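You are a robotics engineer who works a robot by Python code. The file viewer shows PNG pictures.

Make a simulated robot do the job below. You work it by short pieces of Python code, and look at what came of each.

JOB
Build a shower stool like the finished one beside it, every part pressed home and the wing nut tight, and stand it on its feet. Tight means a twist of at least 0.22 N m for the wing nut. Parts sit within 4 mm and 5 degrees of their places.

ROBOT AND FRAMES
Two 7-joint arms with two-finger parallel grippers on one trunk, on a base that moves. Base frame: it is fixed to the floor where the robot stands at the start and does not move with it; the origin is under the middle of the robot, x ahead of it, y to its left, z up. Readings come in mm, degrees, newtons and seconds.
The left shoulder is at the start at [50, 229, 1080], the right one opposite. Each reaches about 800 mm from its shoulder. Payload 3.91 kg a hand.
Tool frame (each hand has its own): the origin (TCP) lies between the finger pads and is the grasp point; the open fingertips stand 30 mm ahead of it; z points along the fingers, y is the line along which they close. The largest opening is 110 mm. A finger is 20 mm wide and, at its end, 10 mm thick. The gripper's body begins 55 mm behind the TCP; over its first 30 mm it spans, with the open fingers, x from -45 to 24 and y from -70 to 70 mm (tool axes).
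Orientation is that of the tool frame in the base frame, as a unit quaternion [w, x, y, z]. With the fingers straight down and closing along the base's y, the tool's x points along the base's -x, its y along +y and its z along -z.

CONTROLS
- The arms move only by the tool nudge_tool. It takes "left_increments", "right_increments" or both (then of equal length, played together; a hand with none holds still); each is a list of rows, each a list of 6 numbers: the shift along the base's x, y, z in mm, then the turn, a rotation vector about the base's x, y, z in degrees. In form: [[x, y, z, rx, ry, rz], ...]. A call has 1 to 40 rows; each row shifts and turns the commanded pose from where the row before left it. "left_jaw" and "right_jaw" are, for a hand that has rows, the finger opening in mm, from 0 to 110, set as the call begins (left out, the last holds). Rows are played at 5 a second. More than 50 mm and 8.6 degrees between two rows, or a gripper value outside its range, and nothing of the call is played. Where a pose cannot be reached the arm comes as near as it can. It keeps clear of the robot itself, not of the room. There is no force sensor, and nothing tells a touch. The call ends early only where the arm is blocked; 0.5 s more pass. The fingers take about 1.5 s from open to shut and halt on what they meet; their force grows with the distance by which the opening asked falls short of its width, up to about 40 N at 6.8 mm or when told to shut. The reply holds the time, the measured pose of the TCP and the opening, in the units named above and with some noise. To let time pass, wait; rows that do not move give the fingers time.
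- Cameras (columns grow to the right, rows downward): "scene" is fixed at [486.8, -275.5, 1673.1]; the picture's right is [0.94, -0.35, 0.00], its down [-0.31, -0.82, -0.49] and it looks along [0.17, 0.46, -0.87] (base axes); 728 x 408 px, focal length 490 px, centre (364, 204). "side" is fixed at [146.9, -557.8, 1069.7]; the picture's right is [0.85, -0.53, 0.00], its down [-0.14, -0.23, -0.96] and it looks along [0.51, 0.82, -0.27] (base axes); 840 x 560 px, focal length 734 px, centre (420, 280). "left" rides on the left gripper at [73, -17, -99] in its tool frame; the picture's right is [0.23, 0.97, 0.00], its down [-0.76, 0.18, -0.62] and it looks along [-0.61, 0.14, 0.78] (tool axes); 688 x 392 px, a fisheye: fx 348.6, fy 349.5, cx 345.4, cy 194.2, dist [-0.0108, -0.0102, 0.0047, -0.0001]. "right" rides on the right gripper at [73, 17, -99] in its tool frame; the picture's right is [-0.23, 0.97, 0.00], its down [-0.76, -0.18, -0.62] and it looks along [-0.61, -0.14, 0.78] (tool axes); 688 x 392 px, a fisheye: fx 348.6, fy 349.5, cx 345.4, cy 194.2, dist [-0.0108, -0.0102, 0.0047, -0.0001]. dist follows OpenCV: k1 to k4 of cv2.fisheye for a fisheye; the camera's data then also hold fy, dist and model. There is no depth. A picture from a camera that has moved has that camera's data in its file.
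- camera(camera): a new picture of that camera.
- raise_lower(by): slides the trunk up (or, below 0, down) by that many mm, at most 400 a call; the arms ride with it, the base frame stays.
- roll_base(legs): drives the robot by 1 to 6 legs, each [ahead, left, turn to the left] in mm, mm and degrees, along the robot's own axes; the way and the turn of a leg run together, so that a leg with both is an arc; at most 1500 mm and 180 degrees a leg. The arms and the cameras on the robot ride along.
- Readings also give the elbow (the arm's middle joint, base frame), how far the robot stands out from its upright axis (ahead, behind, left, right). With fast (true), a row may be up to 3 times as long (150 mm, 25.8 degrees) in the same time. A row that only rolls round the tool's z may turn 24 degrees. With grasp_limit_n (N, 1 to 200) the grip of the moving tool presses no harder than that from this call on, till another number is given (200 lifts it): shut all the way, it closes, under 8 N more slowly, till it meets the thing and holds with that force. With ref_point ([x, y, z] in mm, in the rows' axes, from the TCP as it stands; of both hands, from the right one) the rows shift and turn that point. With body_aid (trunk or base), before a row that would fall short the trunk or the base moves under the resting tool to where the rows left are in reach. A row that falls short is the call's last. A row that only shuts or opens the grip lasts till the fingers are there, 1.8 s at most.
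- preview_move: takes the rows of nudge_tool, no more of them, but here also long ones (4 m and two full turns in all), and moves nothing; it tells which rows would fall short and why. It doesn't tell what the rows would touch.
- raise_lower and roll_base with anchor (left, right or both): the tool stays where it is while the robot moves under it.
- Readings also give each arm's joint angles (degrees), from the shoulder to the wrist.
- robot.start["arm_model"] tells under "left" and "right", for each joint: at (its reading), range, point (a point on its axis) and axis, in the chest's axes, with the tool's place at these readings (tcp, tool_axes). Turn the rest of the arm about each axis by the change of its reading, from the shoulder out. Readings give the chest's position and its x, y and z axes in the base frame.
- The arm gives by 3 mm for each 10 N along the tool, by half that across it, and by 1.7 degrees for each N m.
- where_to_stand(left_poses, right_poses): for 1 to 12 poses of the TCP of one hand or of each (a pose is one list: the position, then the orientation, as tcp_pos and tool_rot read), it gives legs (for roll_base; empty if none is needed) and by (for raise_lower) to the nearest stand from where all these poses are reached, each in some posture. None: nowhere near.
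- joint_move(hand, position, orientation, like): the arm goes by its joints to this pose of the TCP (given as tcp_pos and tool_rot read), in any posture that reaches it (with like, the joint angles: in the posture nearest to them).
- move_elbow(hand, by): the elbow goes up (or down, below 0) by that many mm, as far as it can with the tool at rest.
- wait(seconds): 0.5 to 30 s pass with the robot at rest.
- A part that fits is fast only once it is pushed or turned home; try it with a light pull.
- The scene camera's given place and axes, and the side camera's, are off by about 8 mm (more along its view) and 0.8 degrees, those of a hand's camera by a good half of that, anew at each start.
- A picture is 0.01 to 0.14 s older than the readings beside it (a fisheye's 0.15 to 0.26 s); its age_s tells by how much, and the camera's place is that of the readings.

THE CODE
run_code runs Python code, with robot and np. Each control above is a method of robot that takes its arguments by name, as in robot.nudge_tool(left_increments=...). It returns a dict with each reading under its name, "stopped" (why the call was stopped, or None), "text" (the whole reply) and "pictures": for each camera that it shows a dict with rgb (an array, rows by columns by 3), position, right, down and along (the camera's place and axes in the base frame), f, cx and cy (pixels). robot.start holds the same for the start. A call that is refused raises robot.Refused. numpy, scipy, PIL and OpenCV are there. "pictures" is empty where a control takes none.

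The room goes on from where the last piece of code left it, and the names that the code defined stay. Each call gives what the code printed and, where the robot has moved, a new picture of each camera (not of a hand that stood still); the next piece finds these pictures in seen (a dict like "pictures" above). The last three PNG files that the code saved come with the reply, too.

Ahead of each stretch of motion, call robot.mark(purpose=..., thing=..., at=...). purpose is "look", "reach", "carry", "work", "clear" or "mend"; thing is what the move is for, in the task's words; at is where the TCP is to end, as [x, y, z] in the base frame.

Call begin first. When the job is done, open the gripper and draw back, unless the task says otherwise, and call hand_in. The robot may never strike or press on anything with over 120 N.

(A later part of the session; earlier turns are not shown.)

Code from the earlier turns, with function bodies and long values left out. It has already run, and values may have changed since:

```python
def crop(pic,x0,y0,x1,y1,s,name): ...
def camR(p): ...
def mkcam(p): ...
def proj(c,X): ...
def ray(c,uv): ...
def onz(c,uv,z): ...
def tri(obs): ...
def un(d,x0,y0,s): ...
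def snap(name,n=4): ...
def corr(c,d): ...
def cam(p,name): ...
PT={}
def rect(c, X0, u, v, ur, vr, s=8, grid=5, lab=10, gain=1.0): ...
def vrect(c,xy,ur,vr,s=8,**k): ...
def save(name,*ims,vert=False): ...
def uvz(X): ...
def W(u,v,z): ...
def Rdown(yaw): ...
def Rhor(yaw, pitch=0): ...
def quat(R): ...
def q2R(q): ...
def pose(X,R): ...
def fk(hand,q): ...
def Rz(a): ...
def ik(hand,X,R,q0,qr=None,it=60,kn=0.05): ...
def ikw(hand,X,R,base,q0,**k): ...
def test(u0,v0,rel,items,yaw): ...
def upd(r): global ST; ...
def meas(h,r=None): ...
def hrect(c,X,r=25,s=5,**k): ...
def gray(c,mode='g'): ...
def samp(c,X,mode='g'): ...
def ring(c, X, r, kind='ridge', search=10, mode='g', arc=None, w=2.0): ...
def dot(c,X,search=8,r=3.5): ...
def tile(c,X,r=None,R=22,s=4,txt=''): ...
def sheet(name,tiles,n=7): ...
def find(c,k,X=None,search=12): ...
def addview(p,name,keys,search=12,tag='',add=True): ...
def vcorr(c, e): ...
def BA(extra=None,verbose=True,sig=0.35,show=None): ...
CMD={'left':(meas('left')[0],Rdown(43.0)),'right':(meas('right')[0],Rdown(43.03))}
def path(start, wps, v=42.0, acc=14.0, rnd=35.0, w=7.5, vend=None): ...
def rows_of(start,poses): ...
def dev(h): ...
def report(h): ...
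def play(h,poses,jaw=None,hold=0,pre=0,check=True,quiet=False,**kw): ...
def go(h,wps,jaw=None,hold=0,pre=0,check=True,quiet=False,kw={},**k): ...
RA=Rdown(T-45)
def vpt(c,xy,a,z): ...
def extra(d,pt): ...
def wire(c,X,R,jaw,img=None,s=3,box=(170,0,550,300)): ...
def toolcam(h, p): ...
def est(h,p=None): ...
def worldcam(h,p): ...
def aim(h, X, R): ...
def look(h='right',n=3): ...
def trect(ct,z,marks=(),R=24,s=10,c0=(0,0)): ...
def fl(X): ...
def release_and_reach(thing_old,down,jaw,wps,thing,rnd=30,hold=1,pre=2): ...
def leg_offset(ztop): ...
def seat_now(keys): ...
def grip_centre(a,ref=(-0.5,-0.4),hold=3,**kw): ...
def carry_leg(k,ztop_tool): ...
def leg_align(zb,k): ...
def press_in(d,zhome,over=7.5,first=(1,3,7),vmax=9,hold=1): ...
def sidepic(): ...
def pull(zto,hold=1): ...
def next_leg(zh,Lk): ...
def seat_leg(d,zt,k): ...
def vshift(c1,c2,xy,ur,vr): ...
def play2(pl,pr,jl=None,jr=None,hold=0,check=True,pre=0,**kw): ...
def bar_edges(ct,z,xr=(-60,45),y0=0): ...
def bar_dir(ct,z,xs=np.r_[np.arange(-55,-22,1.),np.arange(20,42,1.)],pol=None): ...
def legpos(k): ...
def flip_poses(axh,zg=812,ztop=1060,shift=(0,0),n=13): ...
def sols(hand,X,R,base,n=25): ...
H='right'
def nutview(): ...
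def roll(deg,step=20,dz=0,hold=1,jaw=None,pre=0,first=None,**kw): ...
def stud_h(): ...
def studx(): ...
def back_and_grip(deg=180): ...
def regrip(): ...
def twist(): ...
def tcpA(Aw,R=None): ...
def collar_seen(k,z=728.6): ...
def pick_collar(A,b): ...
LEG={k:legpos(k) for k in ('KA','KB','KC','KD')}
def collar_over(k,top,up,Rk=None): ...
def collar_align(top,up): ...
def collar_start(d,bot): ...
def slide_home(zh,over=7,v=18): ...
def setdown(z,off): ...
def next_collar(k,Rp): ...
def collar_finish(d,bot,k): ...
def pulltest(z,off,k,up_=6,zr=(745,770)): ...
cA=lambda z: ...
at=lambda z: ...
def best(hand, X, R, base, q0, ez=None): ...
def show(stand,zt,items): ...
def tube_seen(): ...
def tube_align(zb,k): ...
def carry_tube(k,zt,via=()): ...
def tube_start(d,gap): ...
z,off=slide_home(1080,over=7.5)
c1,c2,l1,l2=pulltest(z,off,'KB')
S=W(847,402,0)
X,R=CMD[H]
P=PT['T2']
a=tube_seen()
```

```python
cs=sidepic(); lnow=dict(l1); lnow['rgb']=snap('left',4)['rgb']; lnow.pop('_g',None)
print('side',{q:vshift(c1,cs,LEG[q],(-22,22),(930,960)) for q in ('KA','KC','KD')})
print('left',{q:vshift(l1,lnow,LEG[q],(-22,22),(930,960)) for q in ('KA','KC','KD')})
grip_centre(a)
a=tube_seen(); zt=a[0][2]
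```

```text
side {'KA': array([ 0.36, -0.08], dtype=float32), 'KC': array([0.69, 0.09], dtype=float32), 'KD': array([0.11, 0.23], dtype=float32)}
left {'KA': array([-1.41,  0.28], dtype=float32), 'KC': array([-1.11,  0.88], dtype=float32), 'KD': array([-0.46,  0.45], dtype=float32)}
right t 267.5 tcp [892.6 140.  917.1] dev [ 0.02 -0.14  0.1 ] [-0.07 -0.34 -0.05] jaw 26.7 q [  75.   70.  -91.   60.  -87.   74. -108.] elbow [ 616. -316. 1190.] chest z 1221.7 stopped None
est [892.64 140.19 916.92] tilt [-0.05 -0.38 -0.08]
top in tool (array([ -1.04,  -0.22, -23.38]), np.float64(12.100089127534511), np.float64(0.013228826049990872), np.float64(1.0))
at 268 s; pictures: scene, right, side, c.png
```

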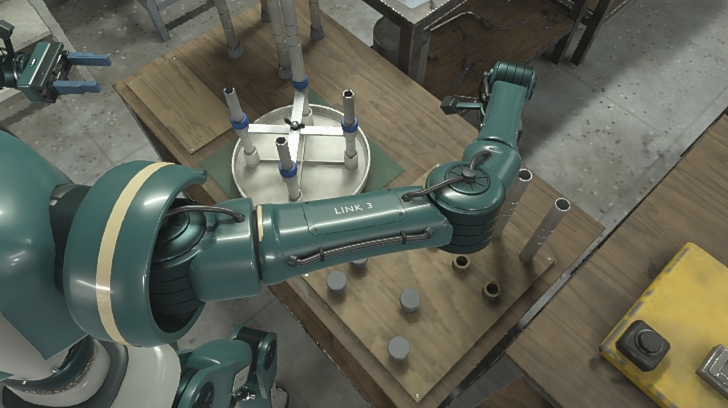

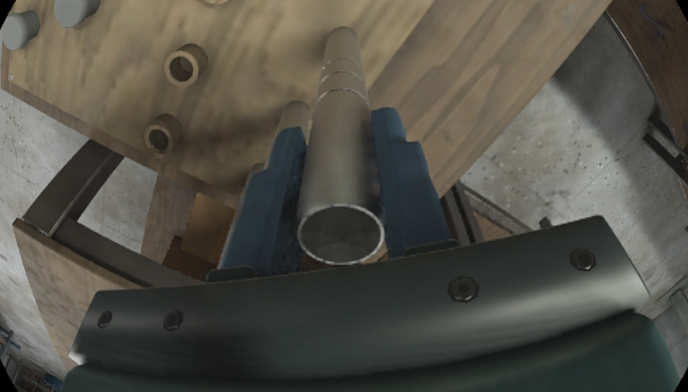

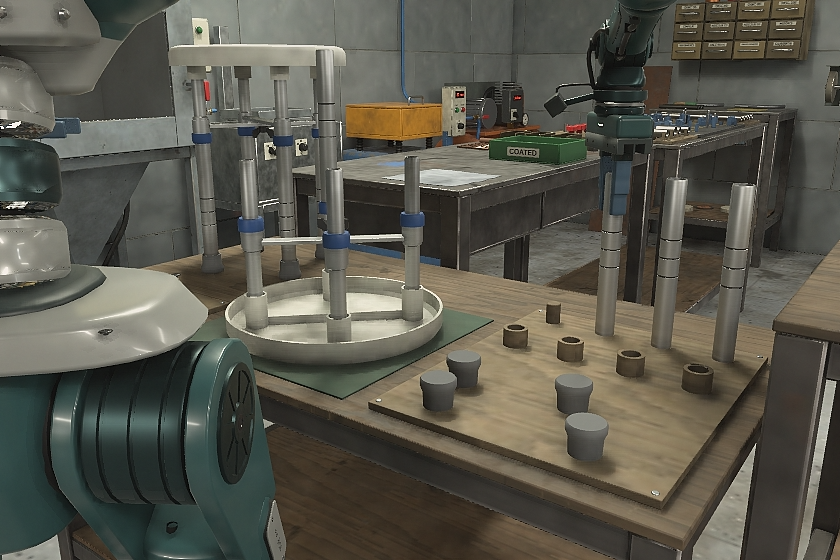

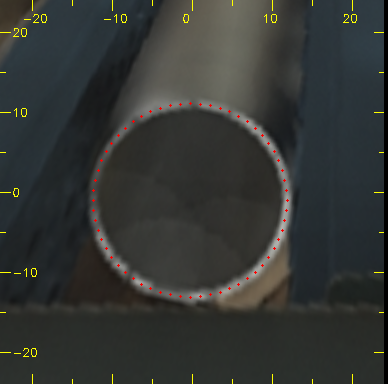

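```python
LEG['KA']=LEG['KA']+[.85,1,0]; LEG['KC']=LEG['KC']+[1,.7,0]; LEG['KD']=LEG['KD']+[.3,.4,0]; LEG['KB']=LEG['KB']+[1.2,1.2,0]
ct,cs,cl,Xe,Re=carry_tube('KA',zt)
```

```text
right t 272.2 tcp [ 477.8  433.3 1168.4] dev [-0.65  0.67 -0.82] [ 0.07 -0.25 -0.05] jaw 26.4 q [106.  23. -88.  82. -77. 100. -36.] elbow [ 629.  -70. 1304.] chest z 1222.8 stopped None
est [ 478.99  433.88 1168.77] tilt [ 0.02 -0.24 -0.02]
tube end (array([  1.73,   0.49, 206.62]), np.float64(13.073504727728944), np.float64(0.26810277673328464), np.float64(0.6896551724137931)) (array([  0.09,  -0.35, 206.62]), np.float64(13.096387703466972), np.float64(0.08674211096587925), np.float64(0.5862068965517241))
leg expected in tool [  0.78  -1.79 214.16]
at 272 s; pictures: scene, right, side, a.png
```

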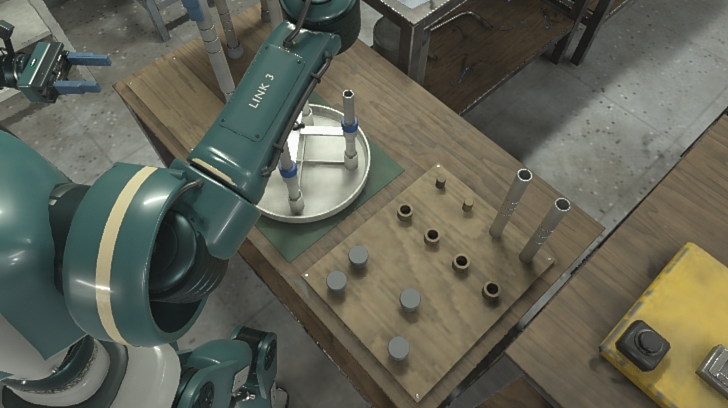

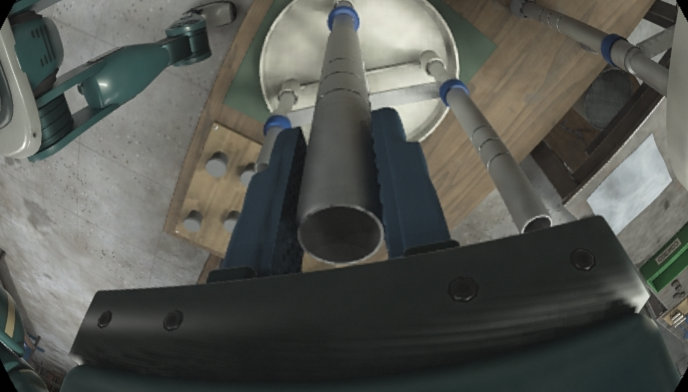

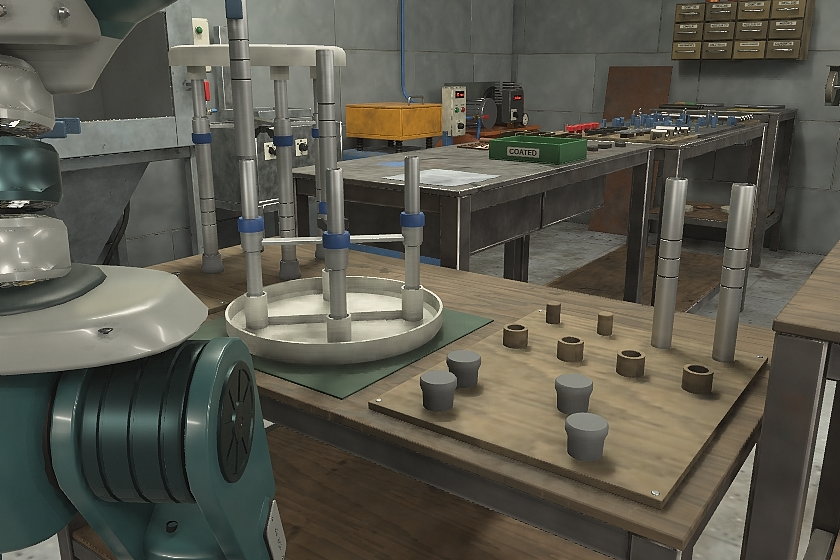

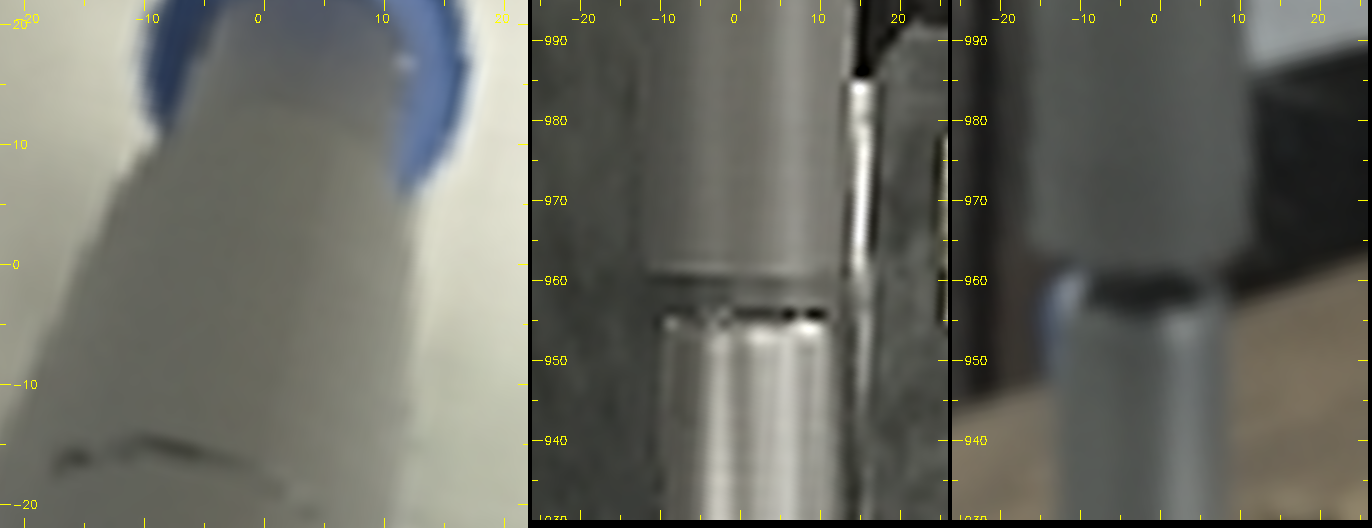

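```python
ok=tube_start(np.array([.5,-.55,0]),7.5)
if ok:
    robot.mark(purpose='work',thing='lower tube',at=fl(np.r_[LEG['KA'][:2],1080]))
    z,off=slide_home(1080.3,over=7.5)
```

```text
right t 273.7 tcp [ 478.4  432.6 1152.3] dev [-0.55  0.52 -0.42] [ 0.18 -0.27 -0.05] jaw 26.4 q [104.  24. -89.  84. -78.  98. -36.] elbow [ 632.  -70. 1294.] chest z 1222.8 stopped None
went down 16.459396024454463 of 16.5
right t 276.3 tcp [ 479.3  434.  1080.7] dev [0.35 1.92 7.49] [ 0.18 -0.27 -0.05] jaw 26.4 q [ 99.  25. -94.  87. -82.  91. -35.] elbow [ 635.  -75. 1264.] chest z 1220.4 stopped None
home expected 1080.3 at 1080.8442538907868 give 8.044253890786877
at 276 s; pictures: scene, right, side
```

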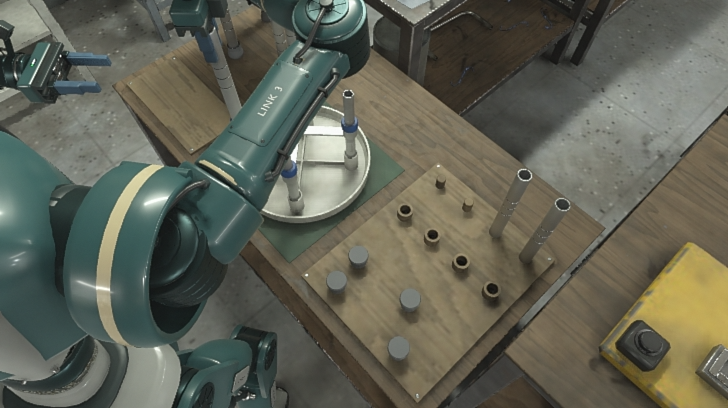

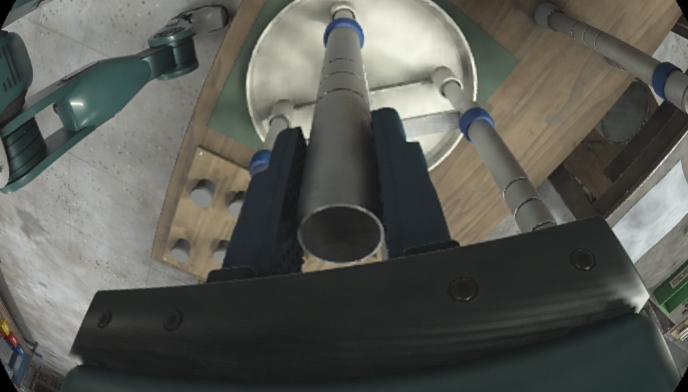

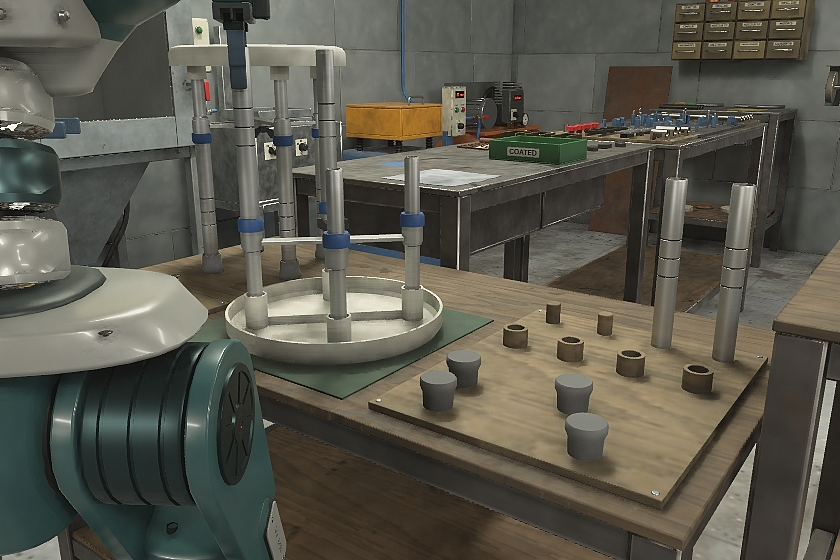

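```python
def reach_tube(n):
    X,R=CMD[H]; P=PT[n]
    robot.mark(purpose='reach',thing='lower tube',at=fl(np.r_[P[:2],917]))
    Pm=np.r_[X[:2]+(P[:2]-X[:2])*.45,1160]
    go(H,[(np.r_[X[:2],1165],RA),(Pm,RA),(np.r_[P[:2],1030],RA),(np.r_[P[:2],917],RA)],jaw=50,pre=2,hold=1,rnd=[22,80,50])
    return tube_seen()
c1,c2,l1,l2=pulltest(z,off,'KA')
z2=est(H)[0][2]
save('a.png',vrect(c1,LEG['KA'],(-30,30),(815,900),6),vrect(c2,LEG['KA'],(-30,30),(815,900),6),vrect(c2,PT['T3'],(-30,30),(870,955),6),vrect(c2,PT['T4'],(-30,30),(870,955),6))
print(z2-z)
```

```text
right t 277.3 tcp [ 479.3  432.8 1082.7] dev [ 0.35  0.72 -4.56] [-0.22  0.05  0.17] jaw 26.4 q [ 99.  25. -93.  87. -82.  91. -35.] elbow [ 639.  -76. 1268.] chest z 1221.6 stopped None
hand rose 1.6 sockets {'KA': array([0.12, 1.34], dtype=float32), 'KC': array([ 0.33, -0.03], dtype=float32), 'KD': array([1.05, 0.93], dtype=float32)}
1.621767418259651
at 277 s; pictures: scene, left, side, a.png
```

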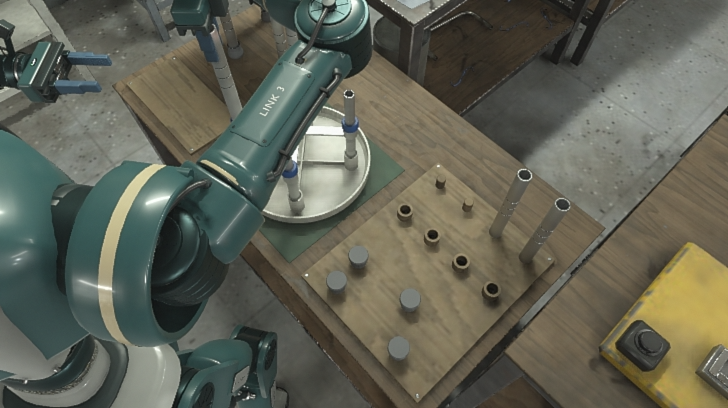

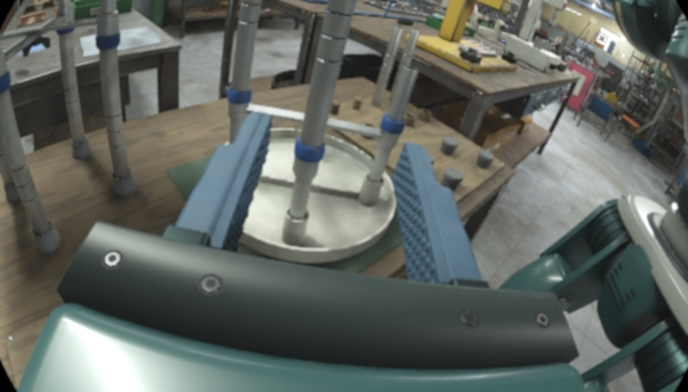

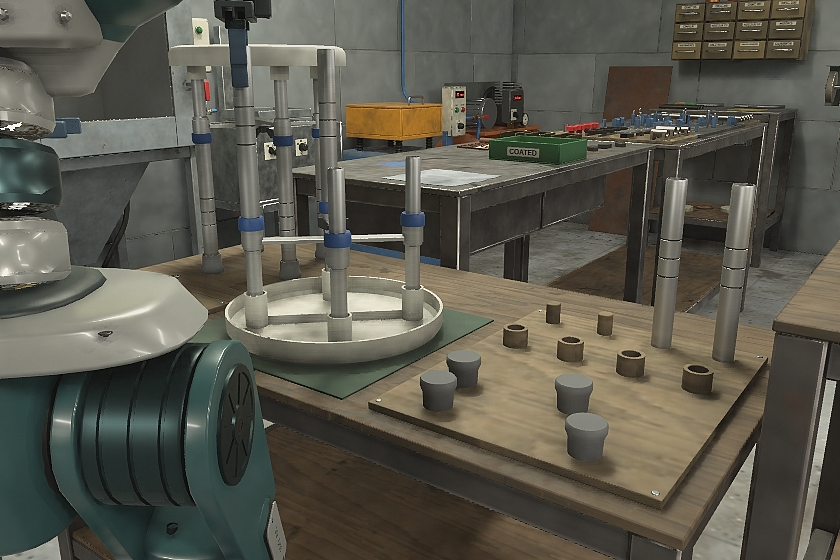

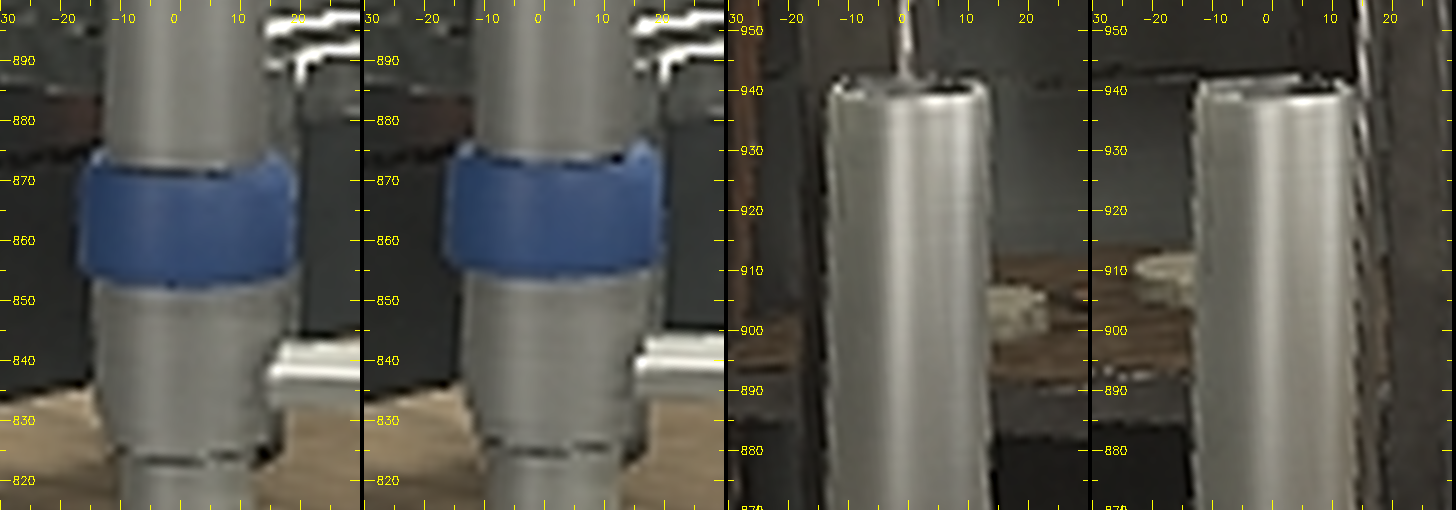

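```python
setdown(z,off)
a=reach_tube('T3')
cs=sidepic(); lnow=dict(l1); lnow['rgb']=snap('left',4)['rgb']; lnow.pop('_g',None)
print('side',{q:vshift(c1,cs,LEG[q],(-22,22),(850,878)) for q in ('KA','KC','KD')})
print('left',{q:vshift(l1,lnow,LEG[q],(-22,22),(850,878)) for q in ('KA','KB','KD')})
```

```text
right t 283.6 tcp [925.5  62.4 916.7] dev [ 1.17 -0.74 -0.3 ] [-0.11  0.02  0.17] jaw 50.6 q [  81.   76. -103.   54.  -79.   71. -120.] elbow [ 602. -339. 1199.] chest z 1220.5 stopped None
est [925.48  62.42 917.03] tilt [-0.08 -0.1   0.14]
top in tool (array([  1.78,   0.65, -23.27]), np.float64(12.021662708169641), np.float64(0.004356953158048071), np.float64(1.0))
side {'KA': array([-0.89, -0.02], dtype=float32), 'KC': array([-1.21, -0.08], dtype=float32), 'KD': array([-0.52, -0.23], dtype=float32)}
left {'KA': array([ 2.12, -0.78], dtype=float32), 'KB': array([ 1.31, -0.51], dtype=float32), 'KD': array([2.01, 0.36], dtype=float32)}
at 284 s; pictures: scene, right, left, side, c.png
```

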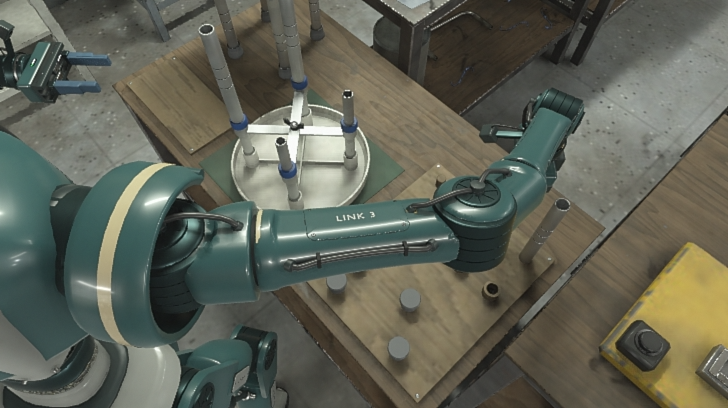

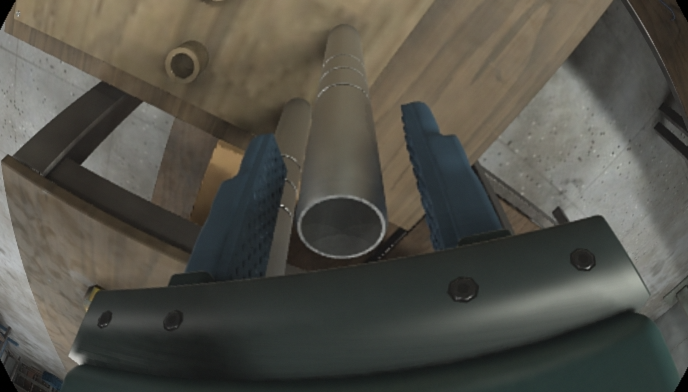

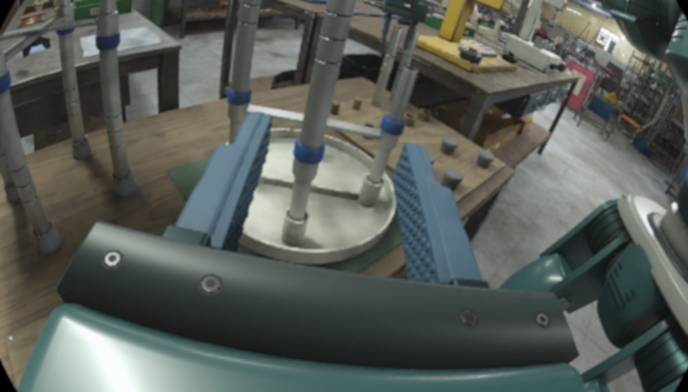

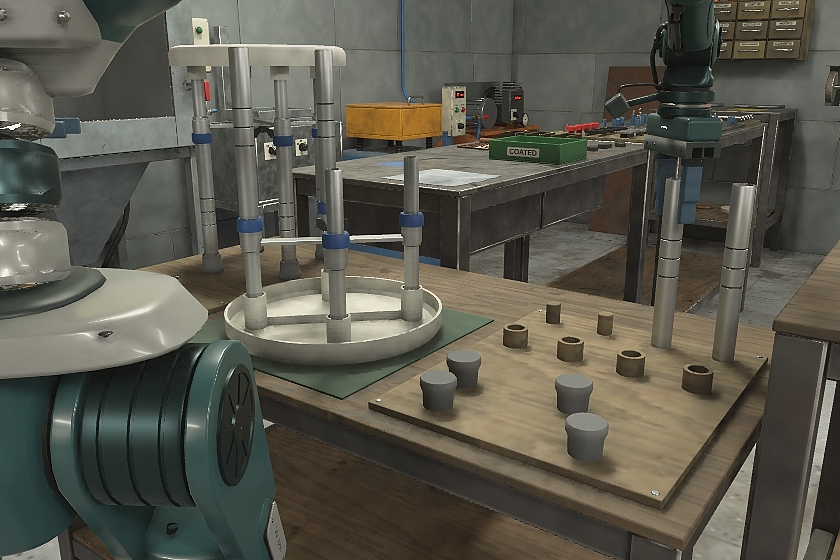

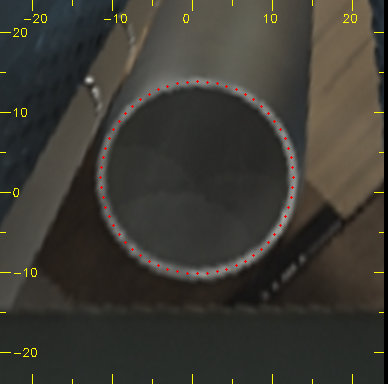

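```python
grip_centre(a)
a=tube_seen(); zt=a[0][2]
assert 25.5<ST['right_opening']<27.5 if 'right_opening' in ST else True
LEG['KC']=LEG['KC']+[-1,-.8,0]; LEG['KD']=LEG['KD']+[-.8,-1,0]
ct,cs,cl,Xe,Re=carry_tube('KC',zt)
```

```text
right t 284.5 tcp [923.4  65.4 916.7] dev [ 0.76  0.41 -0.3 ] [-0.22  0.05  0.17] jaw 26.5 q [  81.   76. -103.   54.  -79.   71. -120.] elbow [ 602. -339. 1199.] chest z 1220.5 stopped None
est [923.94  65.   917.71] tilt [-0.22 -0.06  0.12]
top in tool (array([ -1.49,  -0.36, -22.59]), np.float64(12.197742779500837), np.float64(0.006463631195650521), np.float64(1.0))
right t 288.6 tcp [ 692.3  341.5 1172. ] dev [1.15 1.41 1.99] [-0.11  0.02  0.17] jaw 26.7 q [107.  48. -90.  78. -81. 105. -66.] elbow [ 648. -203. 1284.] chest z 1217.6 stopped None
est [ 691.64  340.96 1171.51] tilt [-0.09 -0.05  0.13]
tube end (array([ -1.13,  -1.19, 207.41]), np.float64(13.10323023370445), np.float64(0.4418060563798214), np.float64(0.5862068965517241)) (array([  0.23,   0.41, 207.41]), np.float64(13.099289062918434), np.float64(0.3477229042739802), np.float64(0.7931034482758621))
leg expected in tool [  0.42  -0.76 216.91]
at 289 s; pictures: scene, right, side, c.png, a.png
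```

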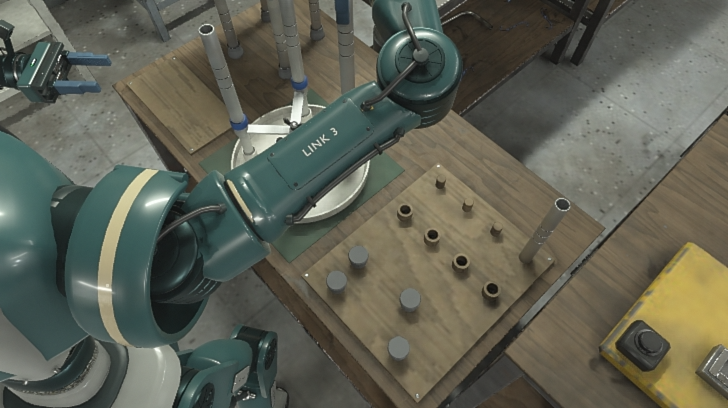

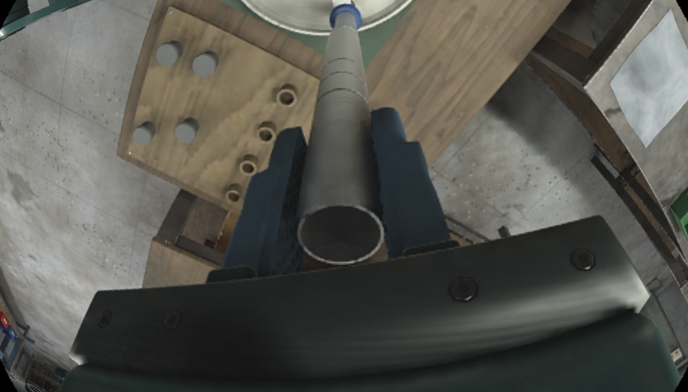

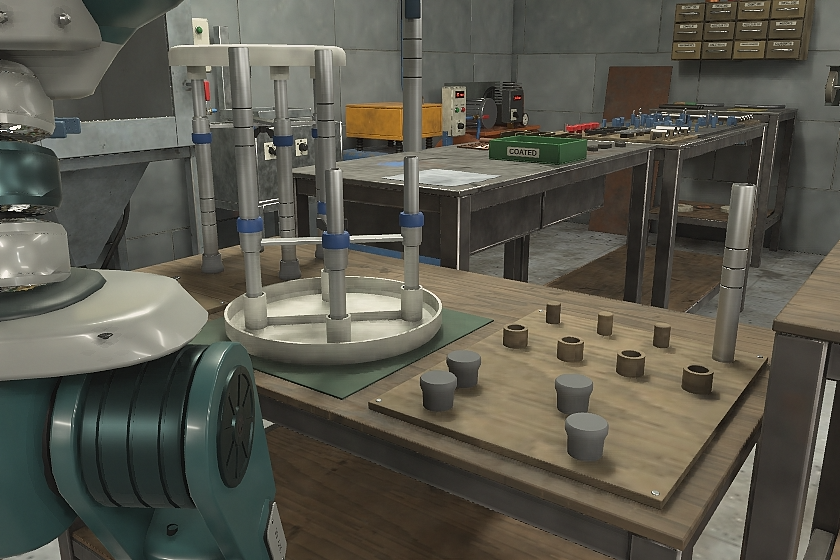

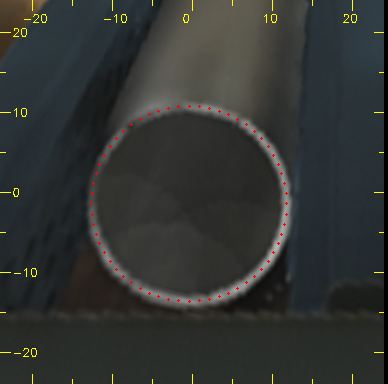

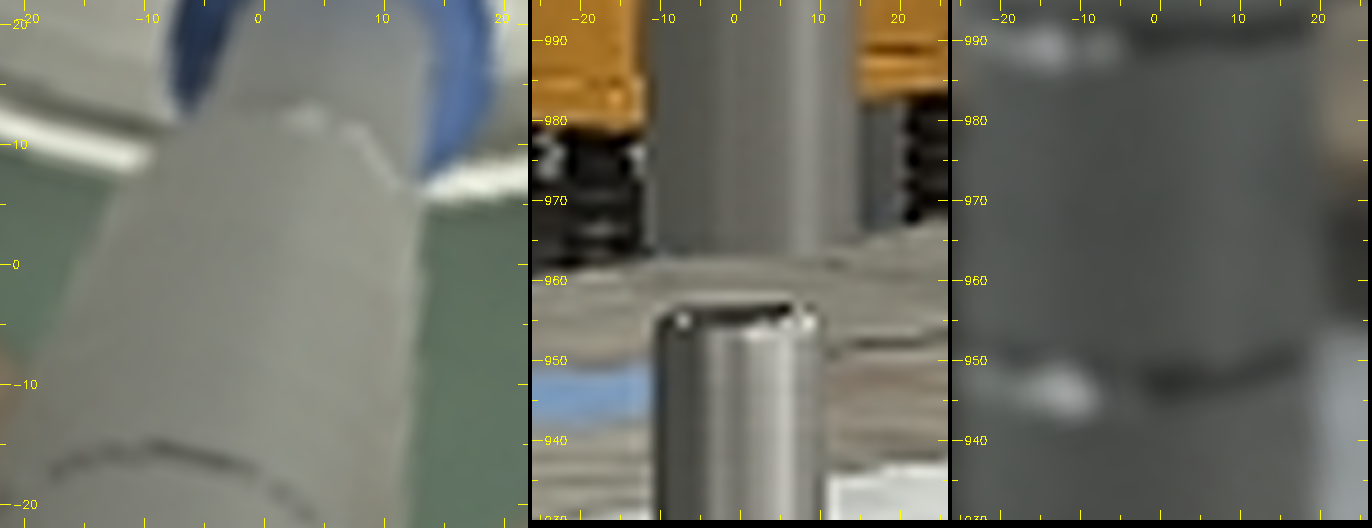

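```python
p=snap(H,6); ct=toolcam(H,p); zb=230+zt
zc=Xe[2]-873.5
save('a.png',trect(ct,zc,[],s=10,R=28),trect(ct,Xe[2]-954.6,[],s=10,R=28))
```

```text
at 289 s; pictures: a.png
```

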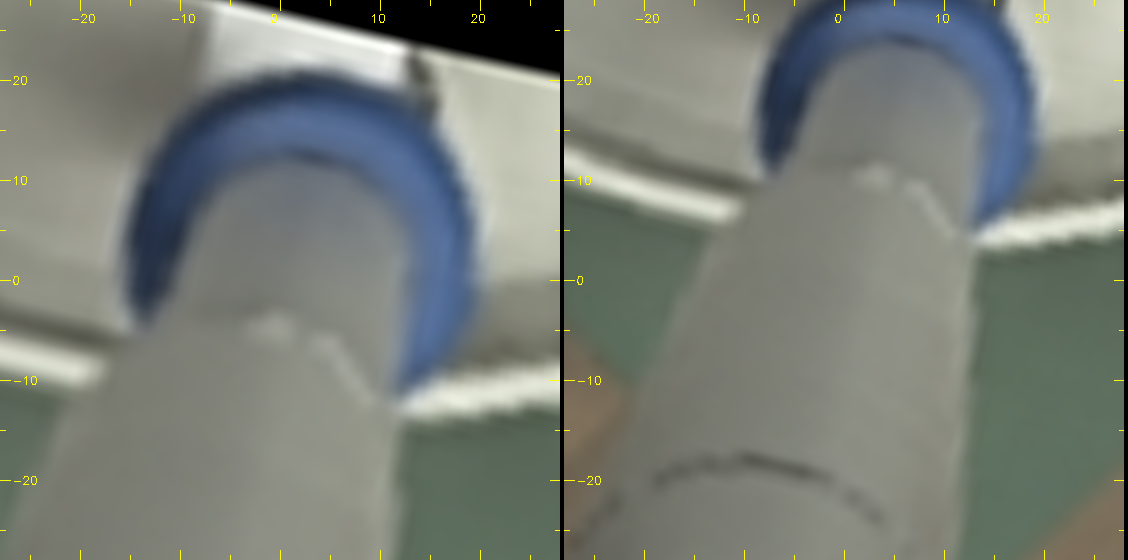

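```python
ok=tube_start(np.array([-1.0,1.7,0]),9.5)
if ok:
    robot.mark(purpose='work',thing='lower tube',at=fl(np.r_[LEG['KC'][:2],1081]))
    z,off=slide_home(874+zb,over=7.5)
```

```text
right t 290.1 tcp [ 691.   342.7 1151.5] dev [ 0.85  0.91 -0.01] [-0.11  0.02  0.17] jaw 26.7 q [105.  49. -90.  80. -82. 102. -66.] elbow [ 645. -209. 1274.] chest z 1217.6 stopped None
went down 19.731412255418945 of 18.5
right t 292.7 tcp [ 689.8  341.9 1081.7] dev [-0.35  0.11  8.05] [ 0.07 -0.25  0.06] jaw 26.7 q [ 98.  51. -92.  83. -86.  94. -64.] elbow [ 648. -214. 1247.] chest z 1218.7 stopped None
home expected 1081.41429108184 at 1082.1217037270737 give 8.207412645233717
at 293 s; pictures: scene, right, left, side
```

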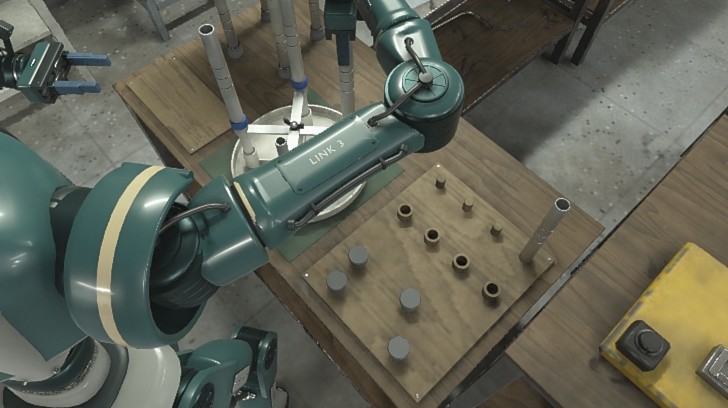

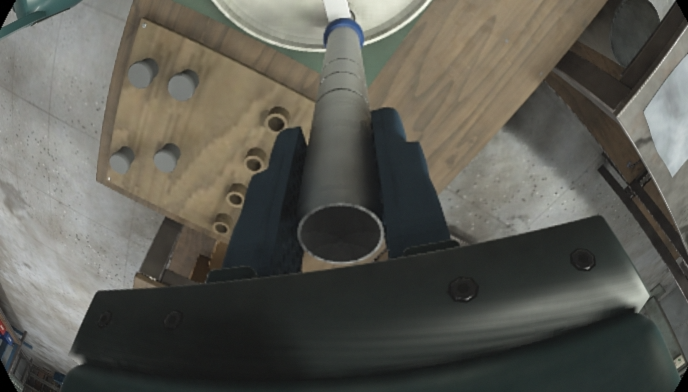

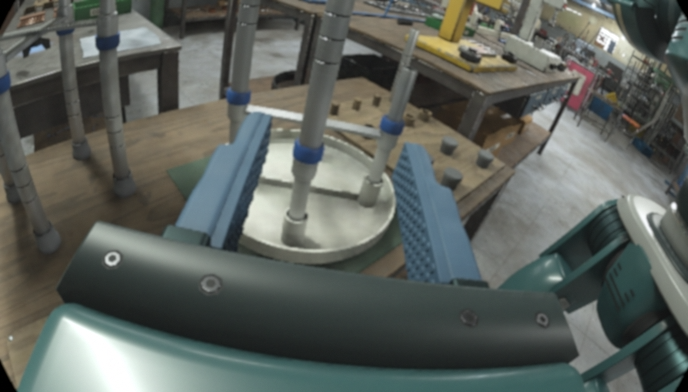

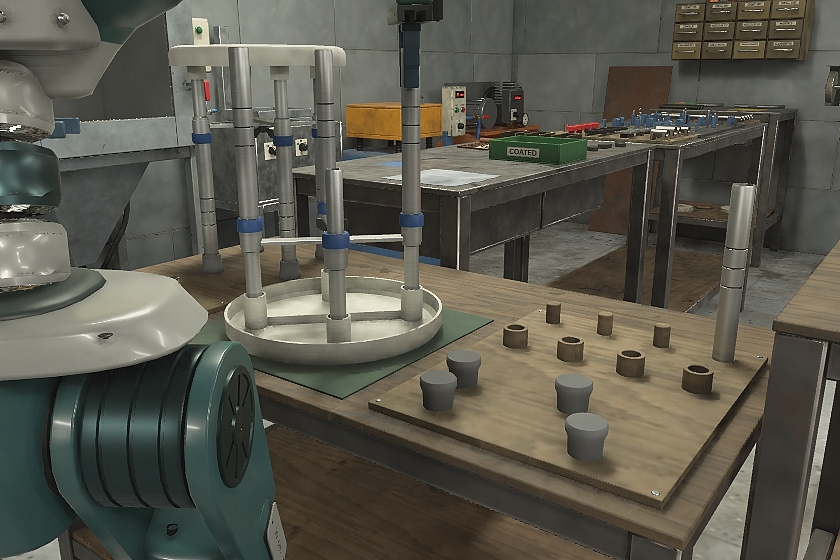

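```python
c1,c2,l1,l2=pulltest(z,off,'KC',up_=5.5)
save('a.png',vrect(c1,LEG['KC'],(-30,30),(815,900),6),vrect(c2,LEG['KC'],(-30,30),(815,900),6),vrect(c2,PT['T4'],(-30,30),(870,955),6))
```

```text
right t 293.6 tcp [ 690.1  342.5 1081.1] dev [-0.05  0.71 -6.25] [-0.02 -0.11 -0.05] jaw 26.7 q [ 98.  51. -92.  84. -86.  95. -64.] elbow [ 650. -214. 1248.] chest z 1218.4 stopped None
hand rose -0.6 sockets {'KA': array([-0.08, -0.  ], dtype=float32), 'KC': array([0.06, 0.21], dtype=float32), 'KD': array([-0.19,  0.13], dtype=float32)}
at 294 s; pictures: scene, left, side, a.png
```

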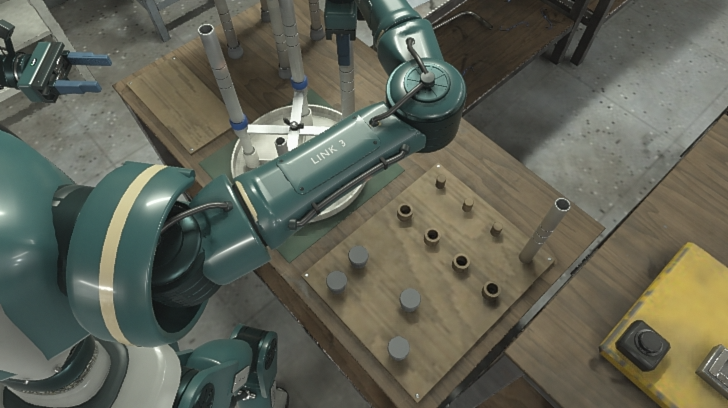

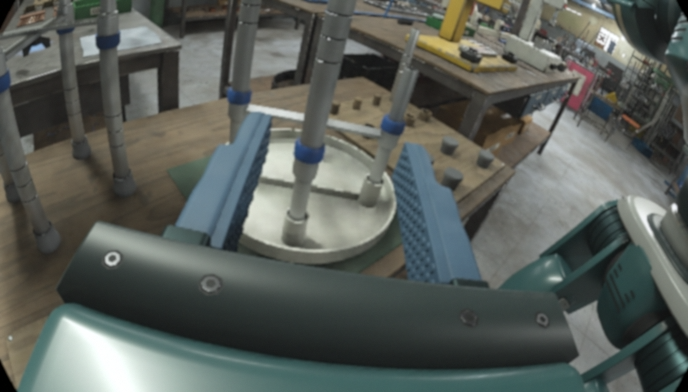

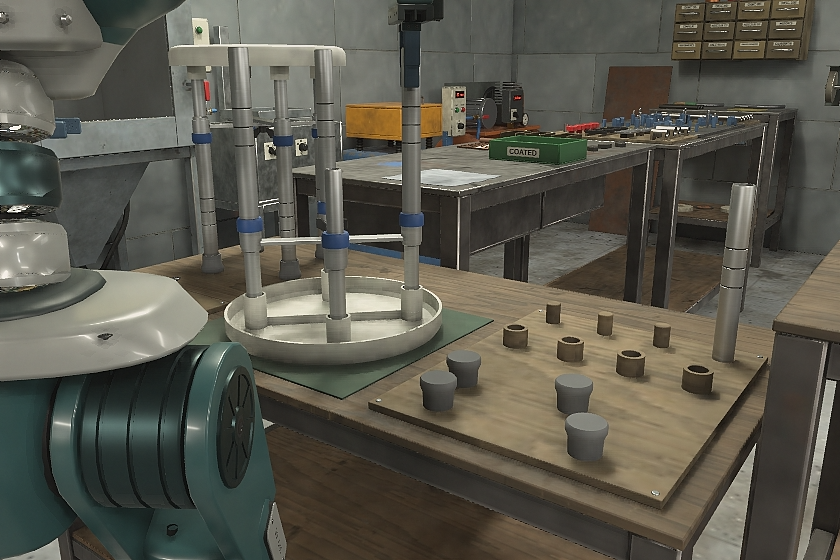

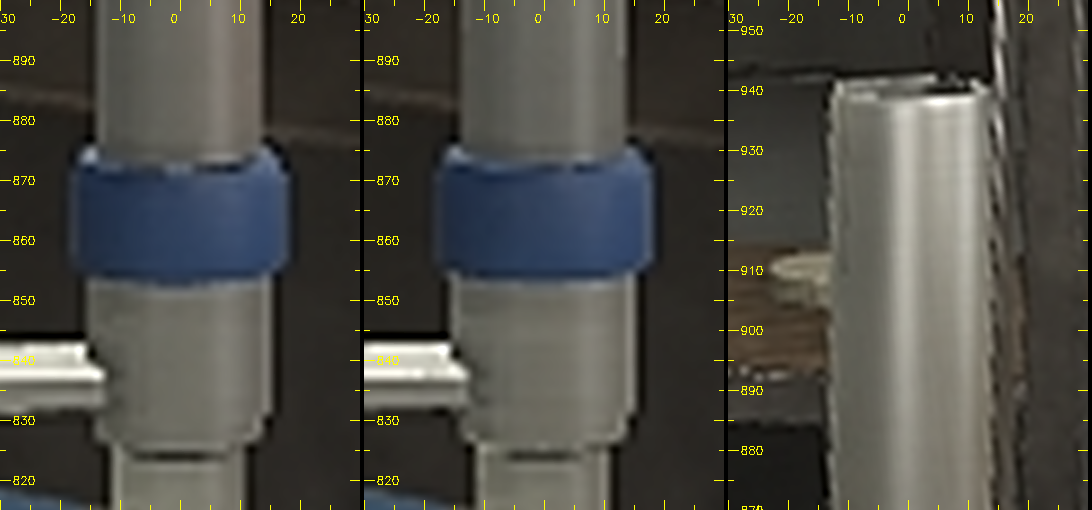

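```python
X,R=CMD[H]; play(H,[(np.r_[X[:2],z+off+1],R)],quiet=True)
a=reach_tube('T4')
```

```text
right t 299.1 tcp [954.9 -12.8 917.3] dev [0.84 0.13 0.3 ] [ 0.11 -0.02  0.06] jaw 50.4 q [  73.   77.  -98.   41.  -74.   72. -135.] elbow [ 595. -349. 1195.] chest z 1222.7 stopped None
est [954.66 -12.92 917.54] tilt [ 0.06 -0.12  0.02]
top in tool (array([  0.37,  -0.2 , -22.76]), np.float64(12.256976979954485), np.float64(0.005046006298606187), np.float64(1.0))
at 299 s; pictures: scene, right, left, side, c.png
```

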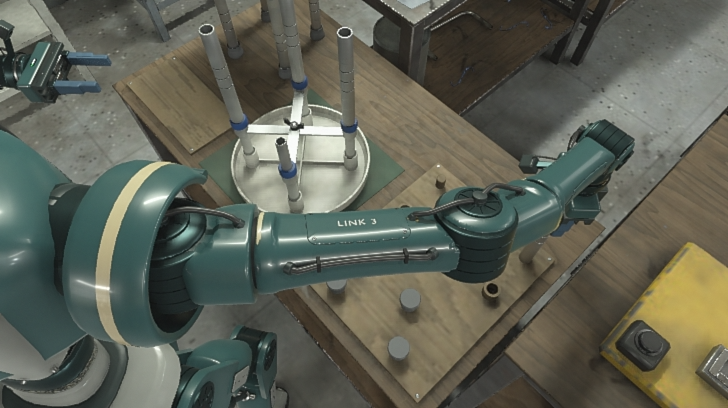

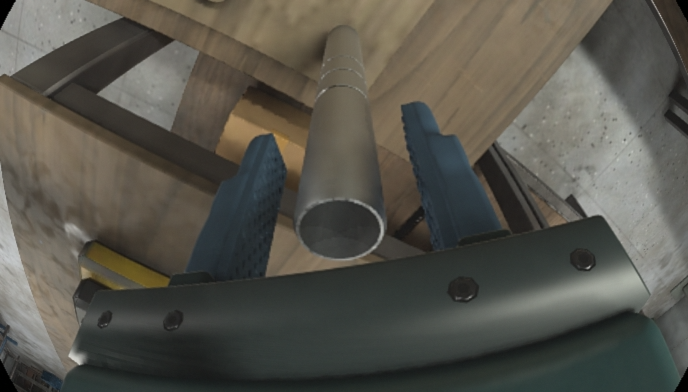

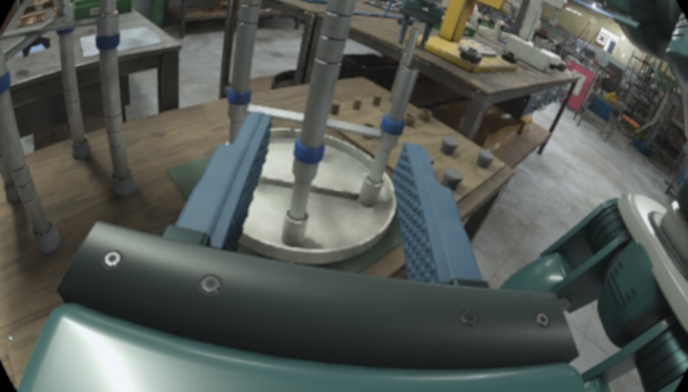

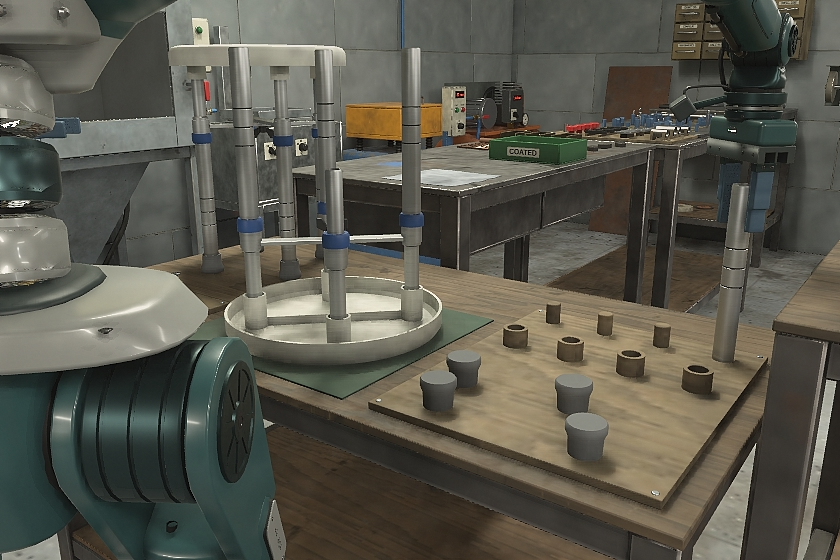

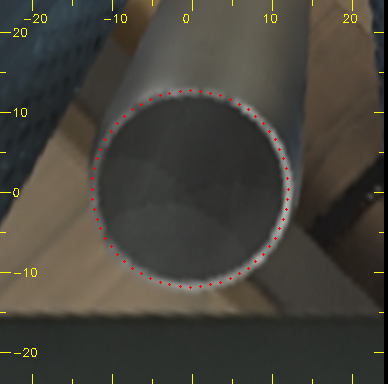

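```python
grip_centre(a,ref=(0,-.3))
a=tube_seen(); zt=a[0][2]; zb=230+zt
ct,cs,cl,Xe,Re=carry_tube('KD',zt)
```

```text
right t 300.4 tcp [954.4 -12.5 917.2] dev [0.65 0.2  0.2 ] [ 0.11 -0.02  0.06] jaw 26.5 q [  73.   77.  -98.   42.  -74.   72. -135.] elbow [ 595. -351. 1195.] chest z 1222.7 stopped None
est [954.14 -12.63 917.44] tilt [ 0.05 -0.12  0.01]
top in tool (array([ -0.3 ,  -0.28, -22.86]), np.float64(12.192105323331937), np.float64(0.09869131867599457), np.float64(1.0))
right t 305.1 tcp [ 537.5  280.4 1168. ] dev [-0.79  1.16 -1.74] [ 0.11 -0.02  0.06] jaw 26.5 q [ 120.   52. -100.  114.  -68.   95.  -36.] elbow [ 631. -238. 1321.] chest z 1223.1 stopped None
est [ 537.28  279.95 1168.36] tilt [ 0.04 -0.05 -0.01]
tube end (array([  2.29,   0.73, 207.14]), np.float64(13.076211231198858), np.float64(0.202401467382062), np.float64(0.4827586206896552)) (array([  0.46,  -0.52, 207.14]), np.float64(13.10447398545273), np.float64(0.14007102671693694), np.float64(0.6206896551724138))
leg expected in tool [ -1.08  -0.46 213.76]
at 305 s; pictures: scene, right, side, c.png, a.png
```

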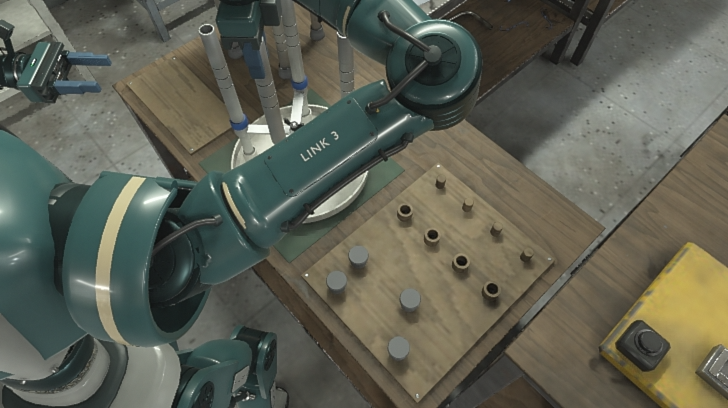

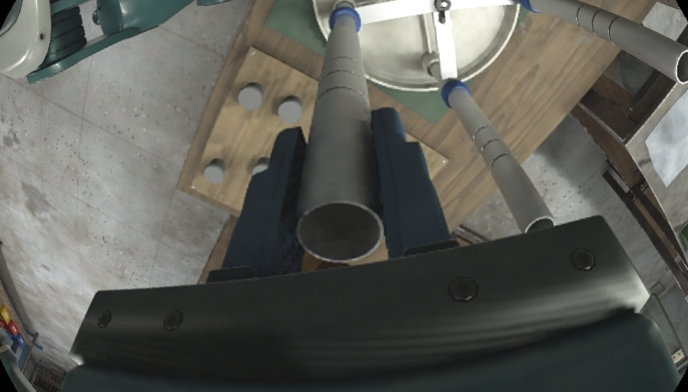

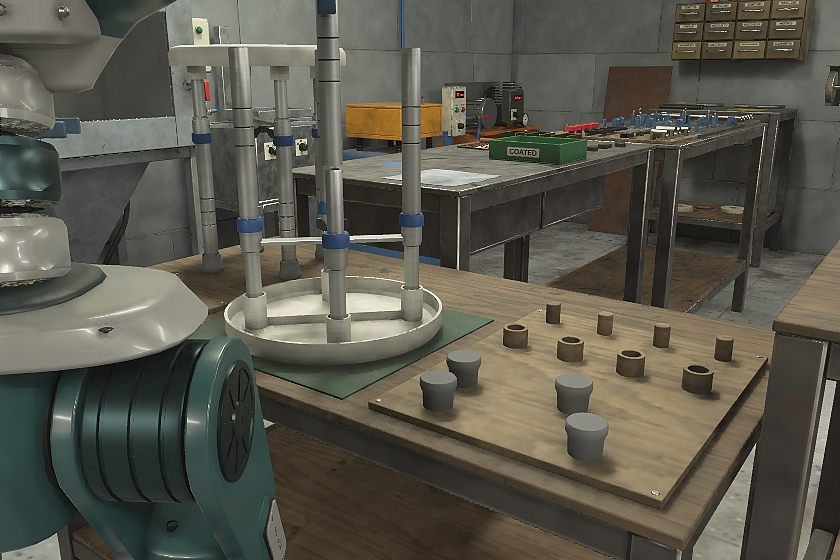

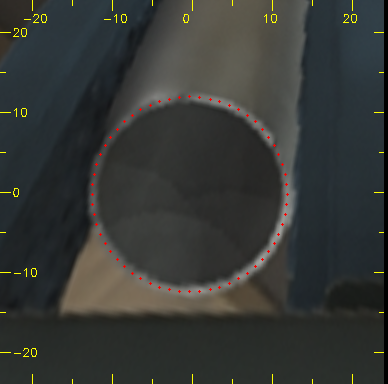

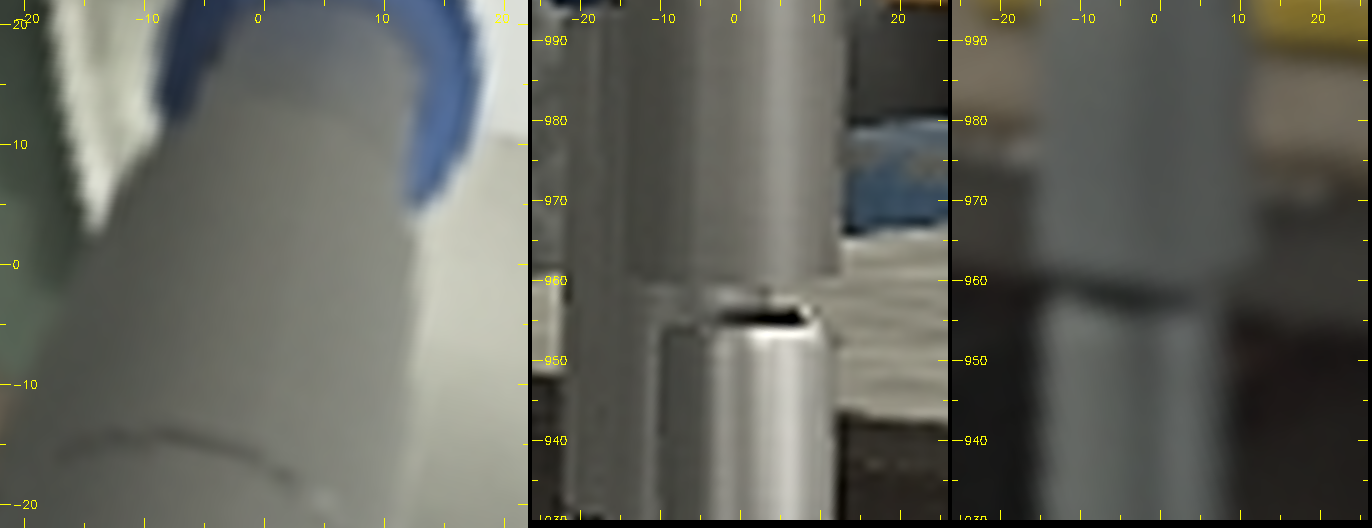

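```python
ok=tube_start(np.array([1.5,.35,0]),7)
if ok:
    robot.mark(purpose='work',thing='lower tube',at=fl(np.r_[LEG['KD'][:2],1081]))
    z,off=slide_home(874.1+zb,over=7.5)
```

```text
right t 306.7 tcp [ 541.1  279.3 1153.5] dev [ 1.31 -0.29 -0.24] [ 0.2  -0.16  0.06] jaw 26.5 q [ 118.   53. -101.  115.  -70.   94.  -36.] elbow [ 629. -242. 1315.] chest z 1223.1 stopped None
went down 14.715949501915702 of 16
right t 309.2 tcp [ 540.   280.5 1080.6] dev [0.21 0.91 6.76] [ 0.22 -0.05  0.06] jaw 26.5 q [ 112.   54. -107.  118.  -78.   85.  -35.] elbow [ 638. -242. 1292.] chest z 1222.7 stopped None
home expected 1081.2426186618607 at 1080.7561661293357 give 7.013547467475064
at 309 s; pictures: scene, right, left, side
```

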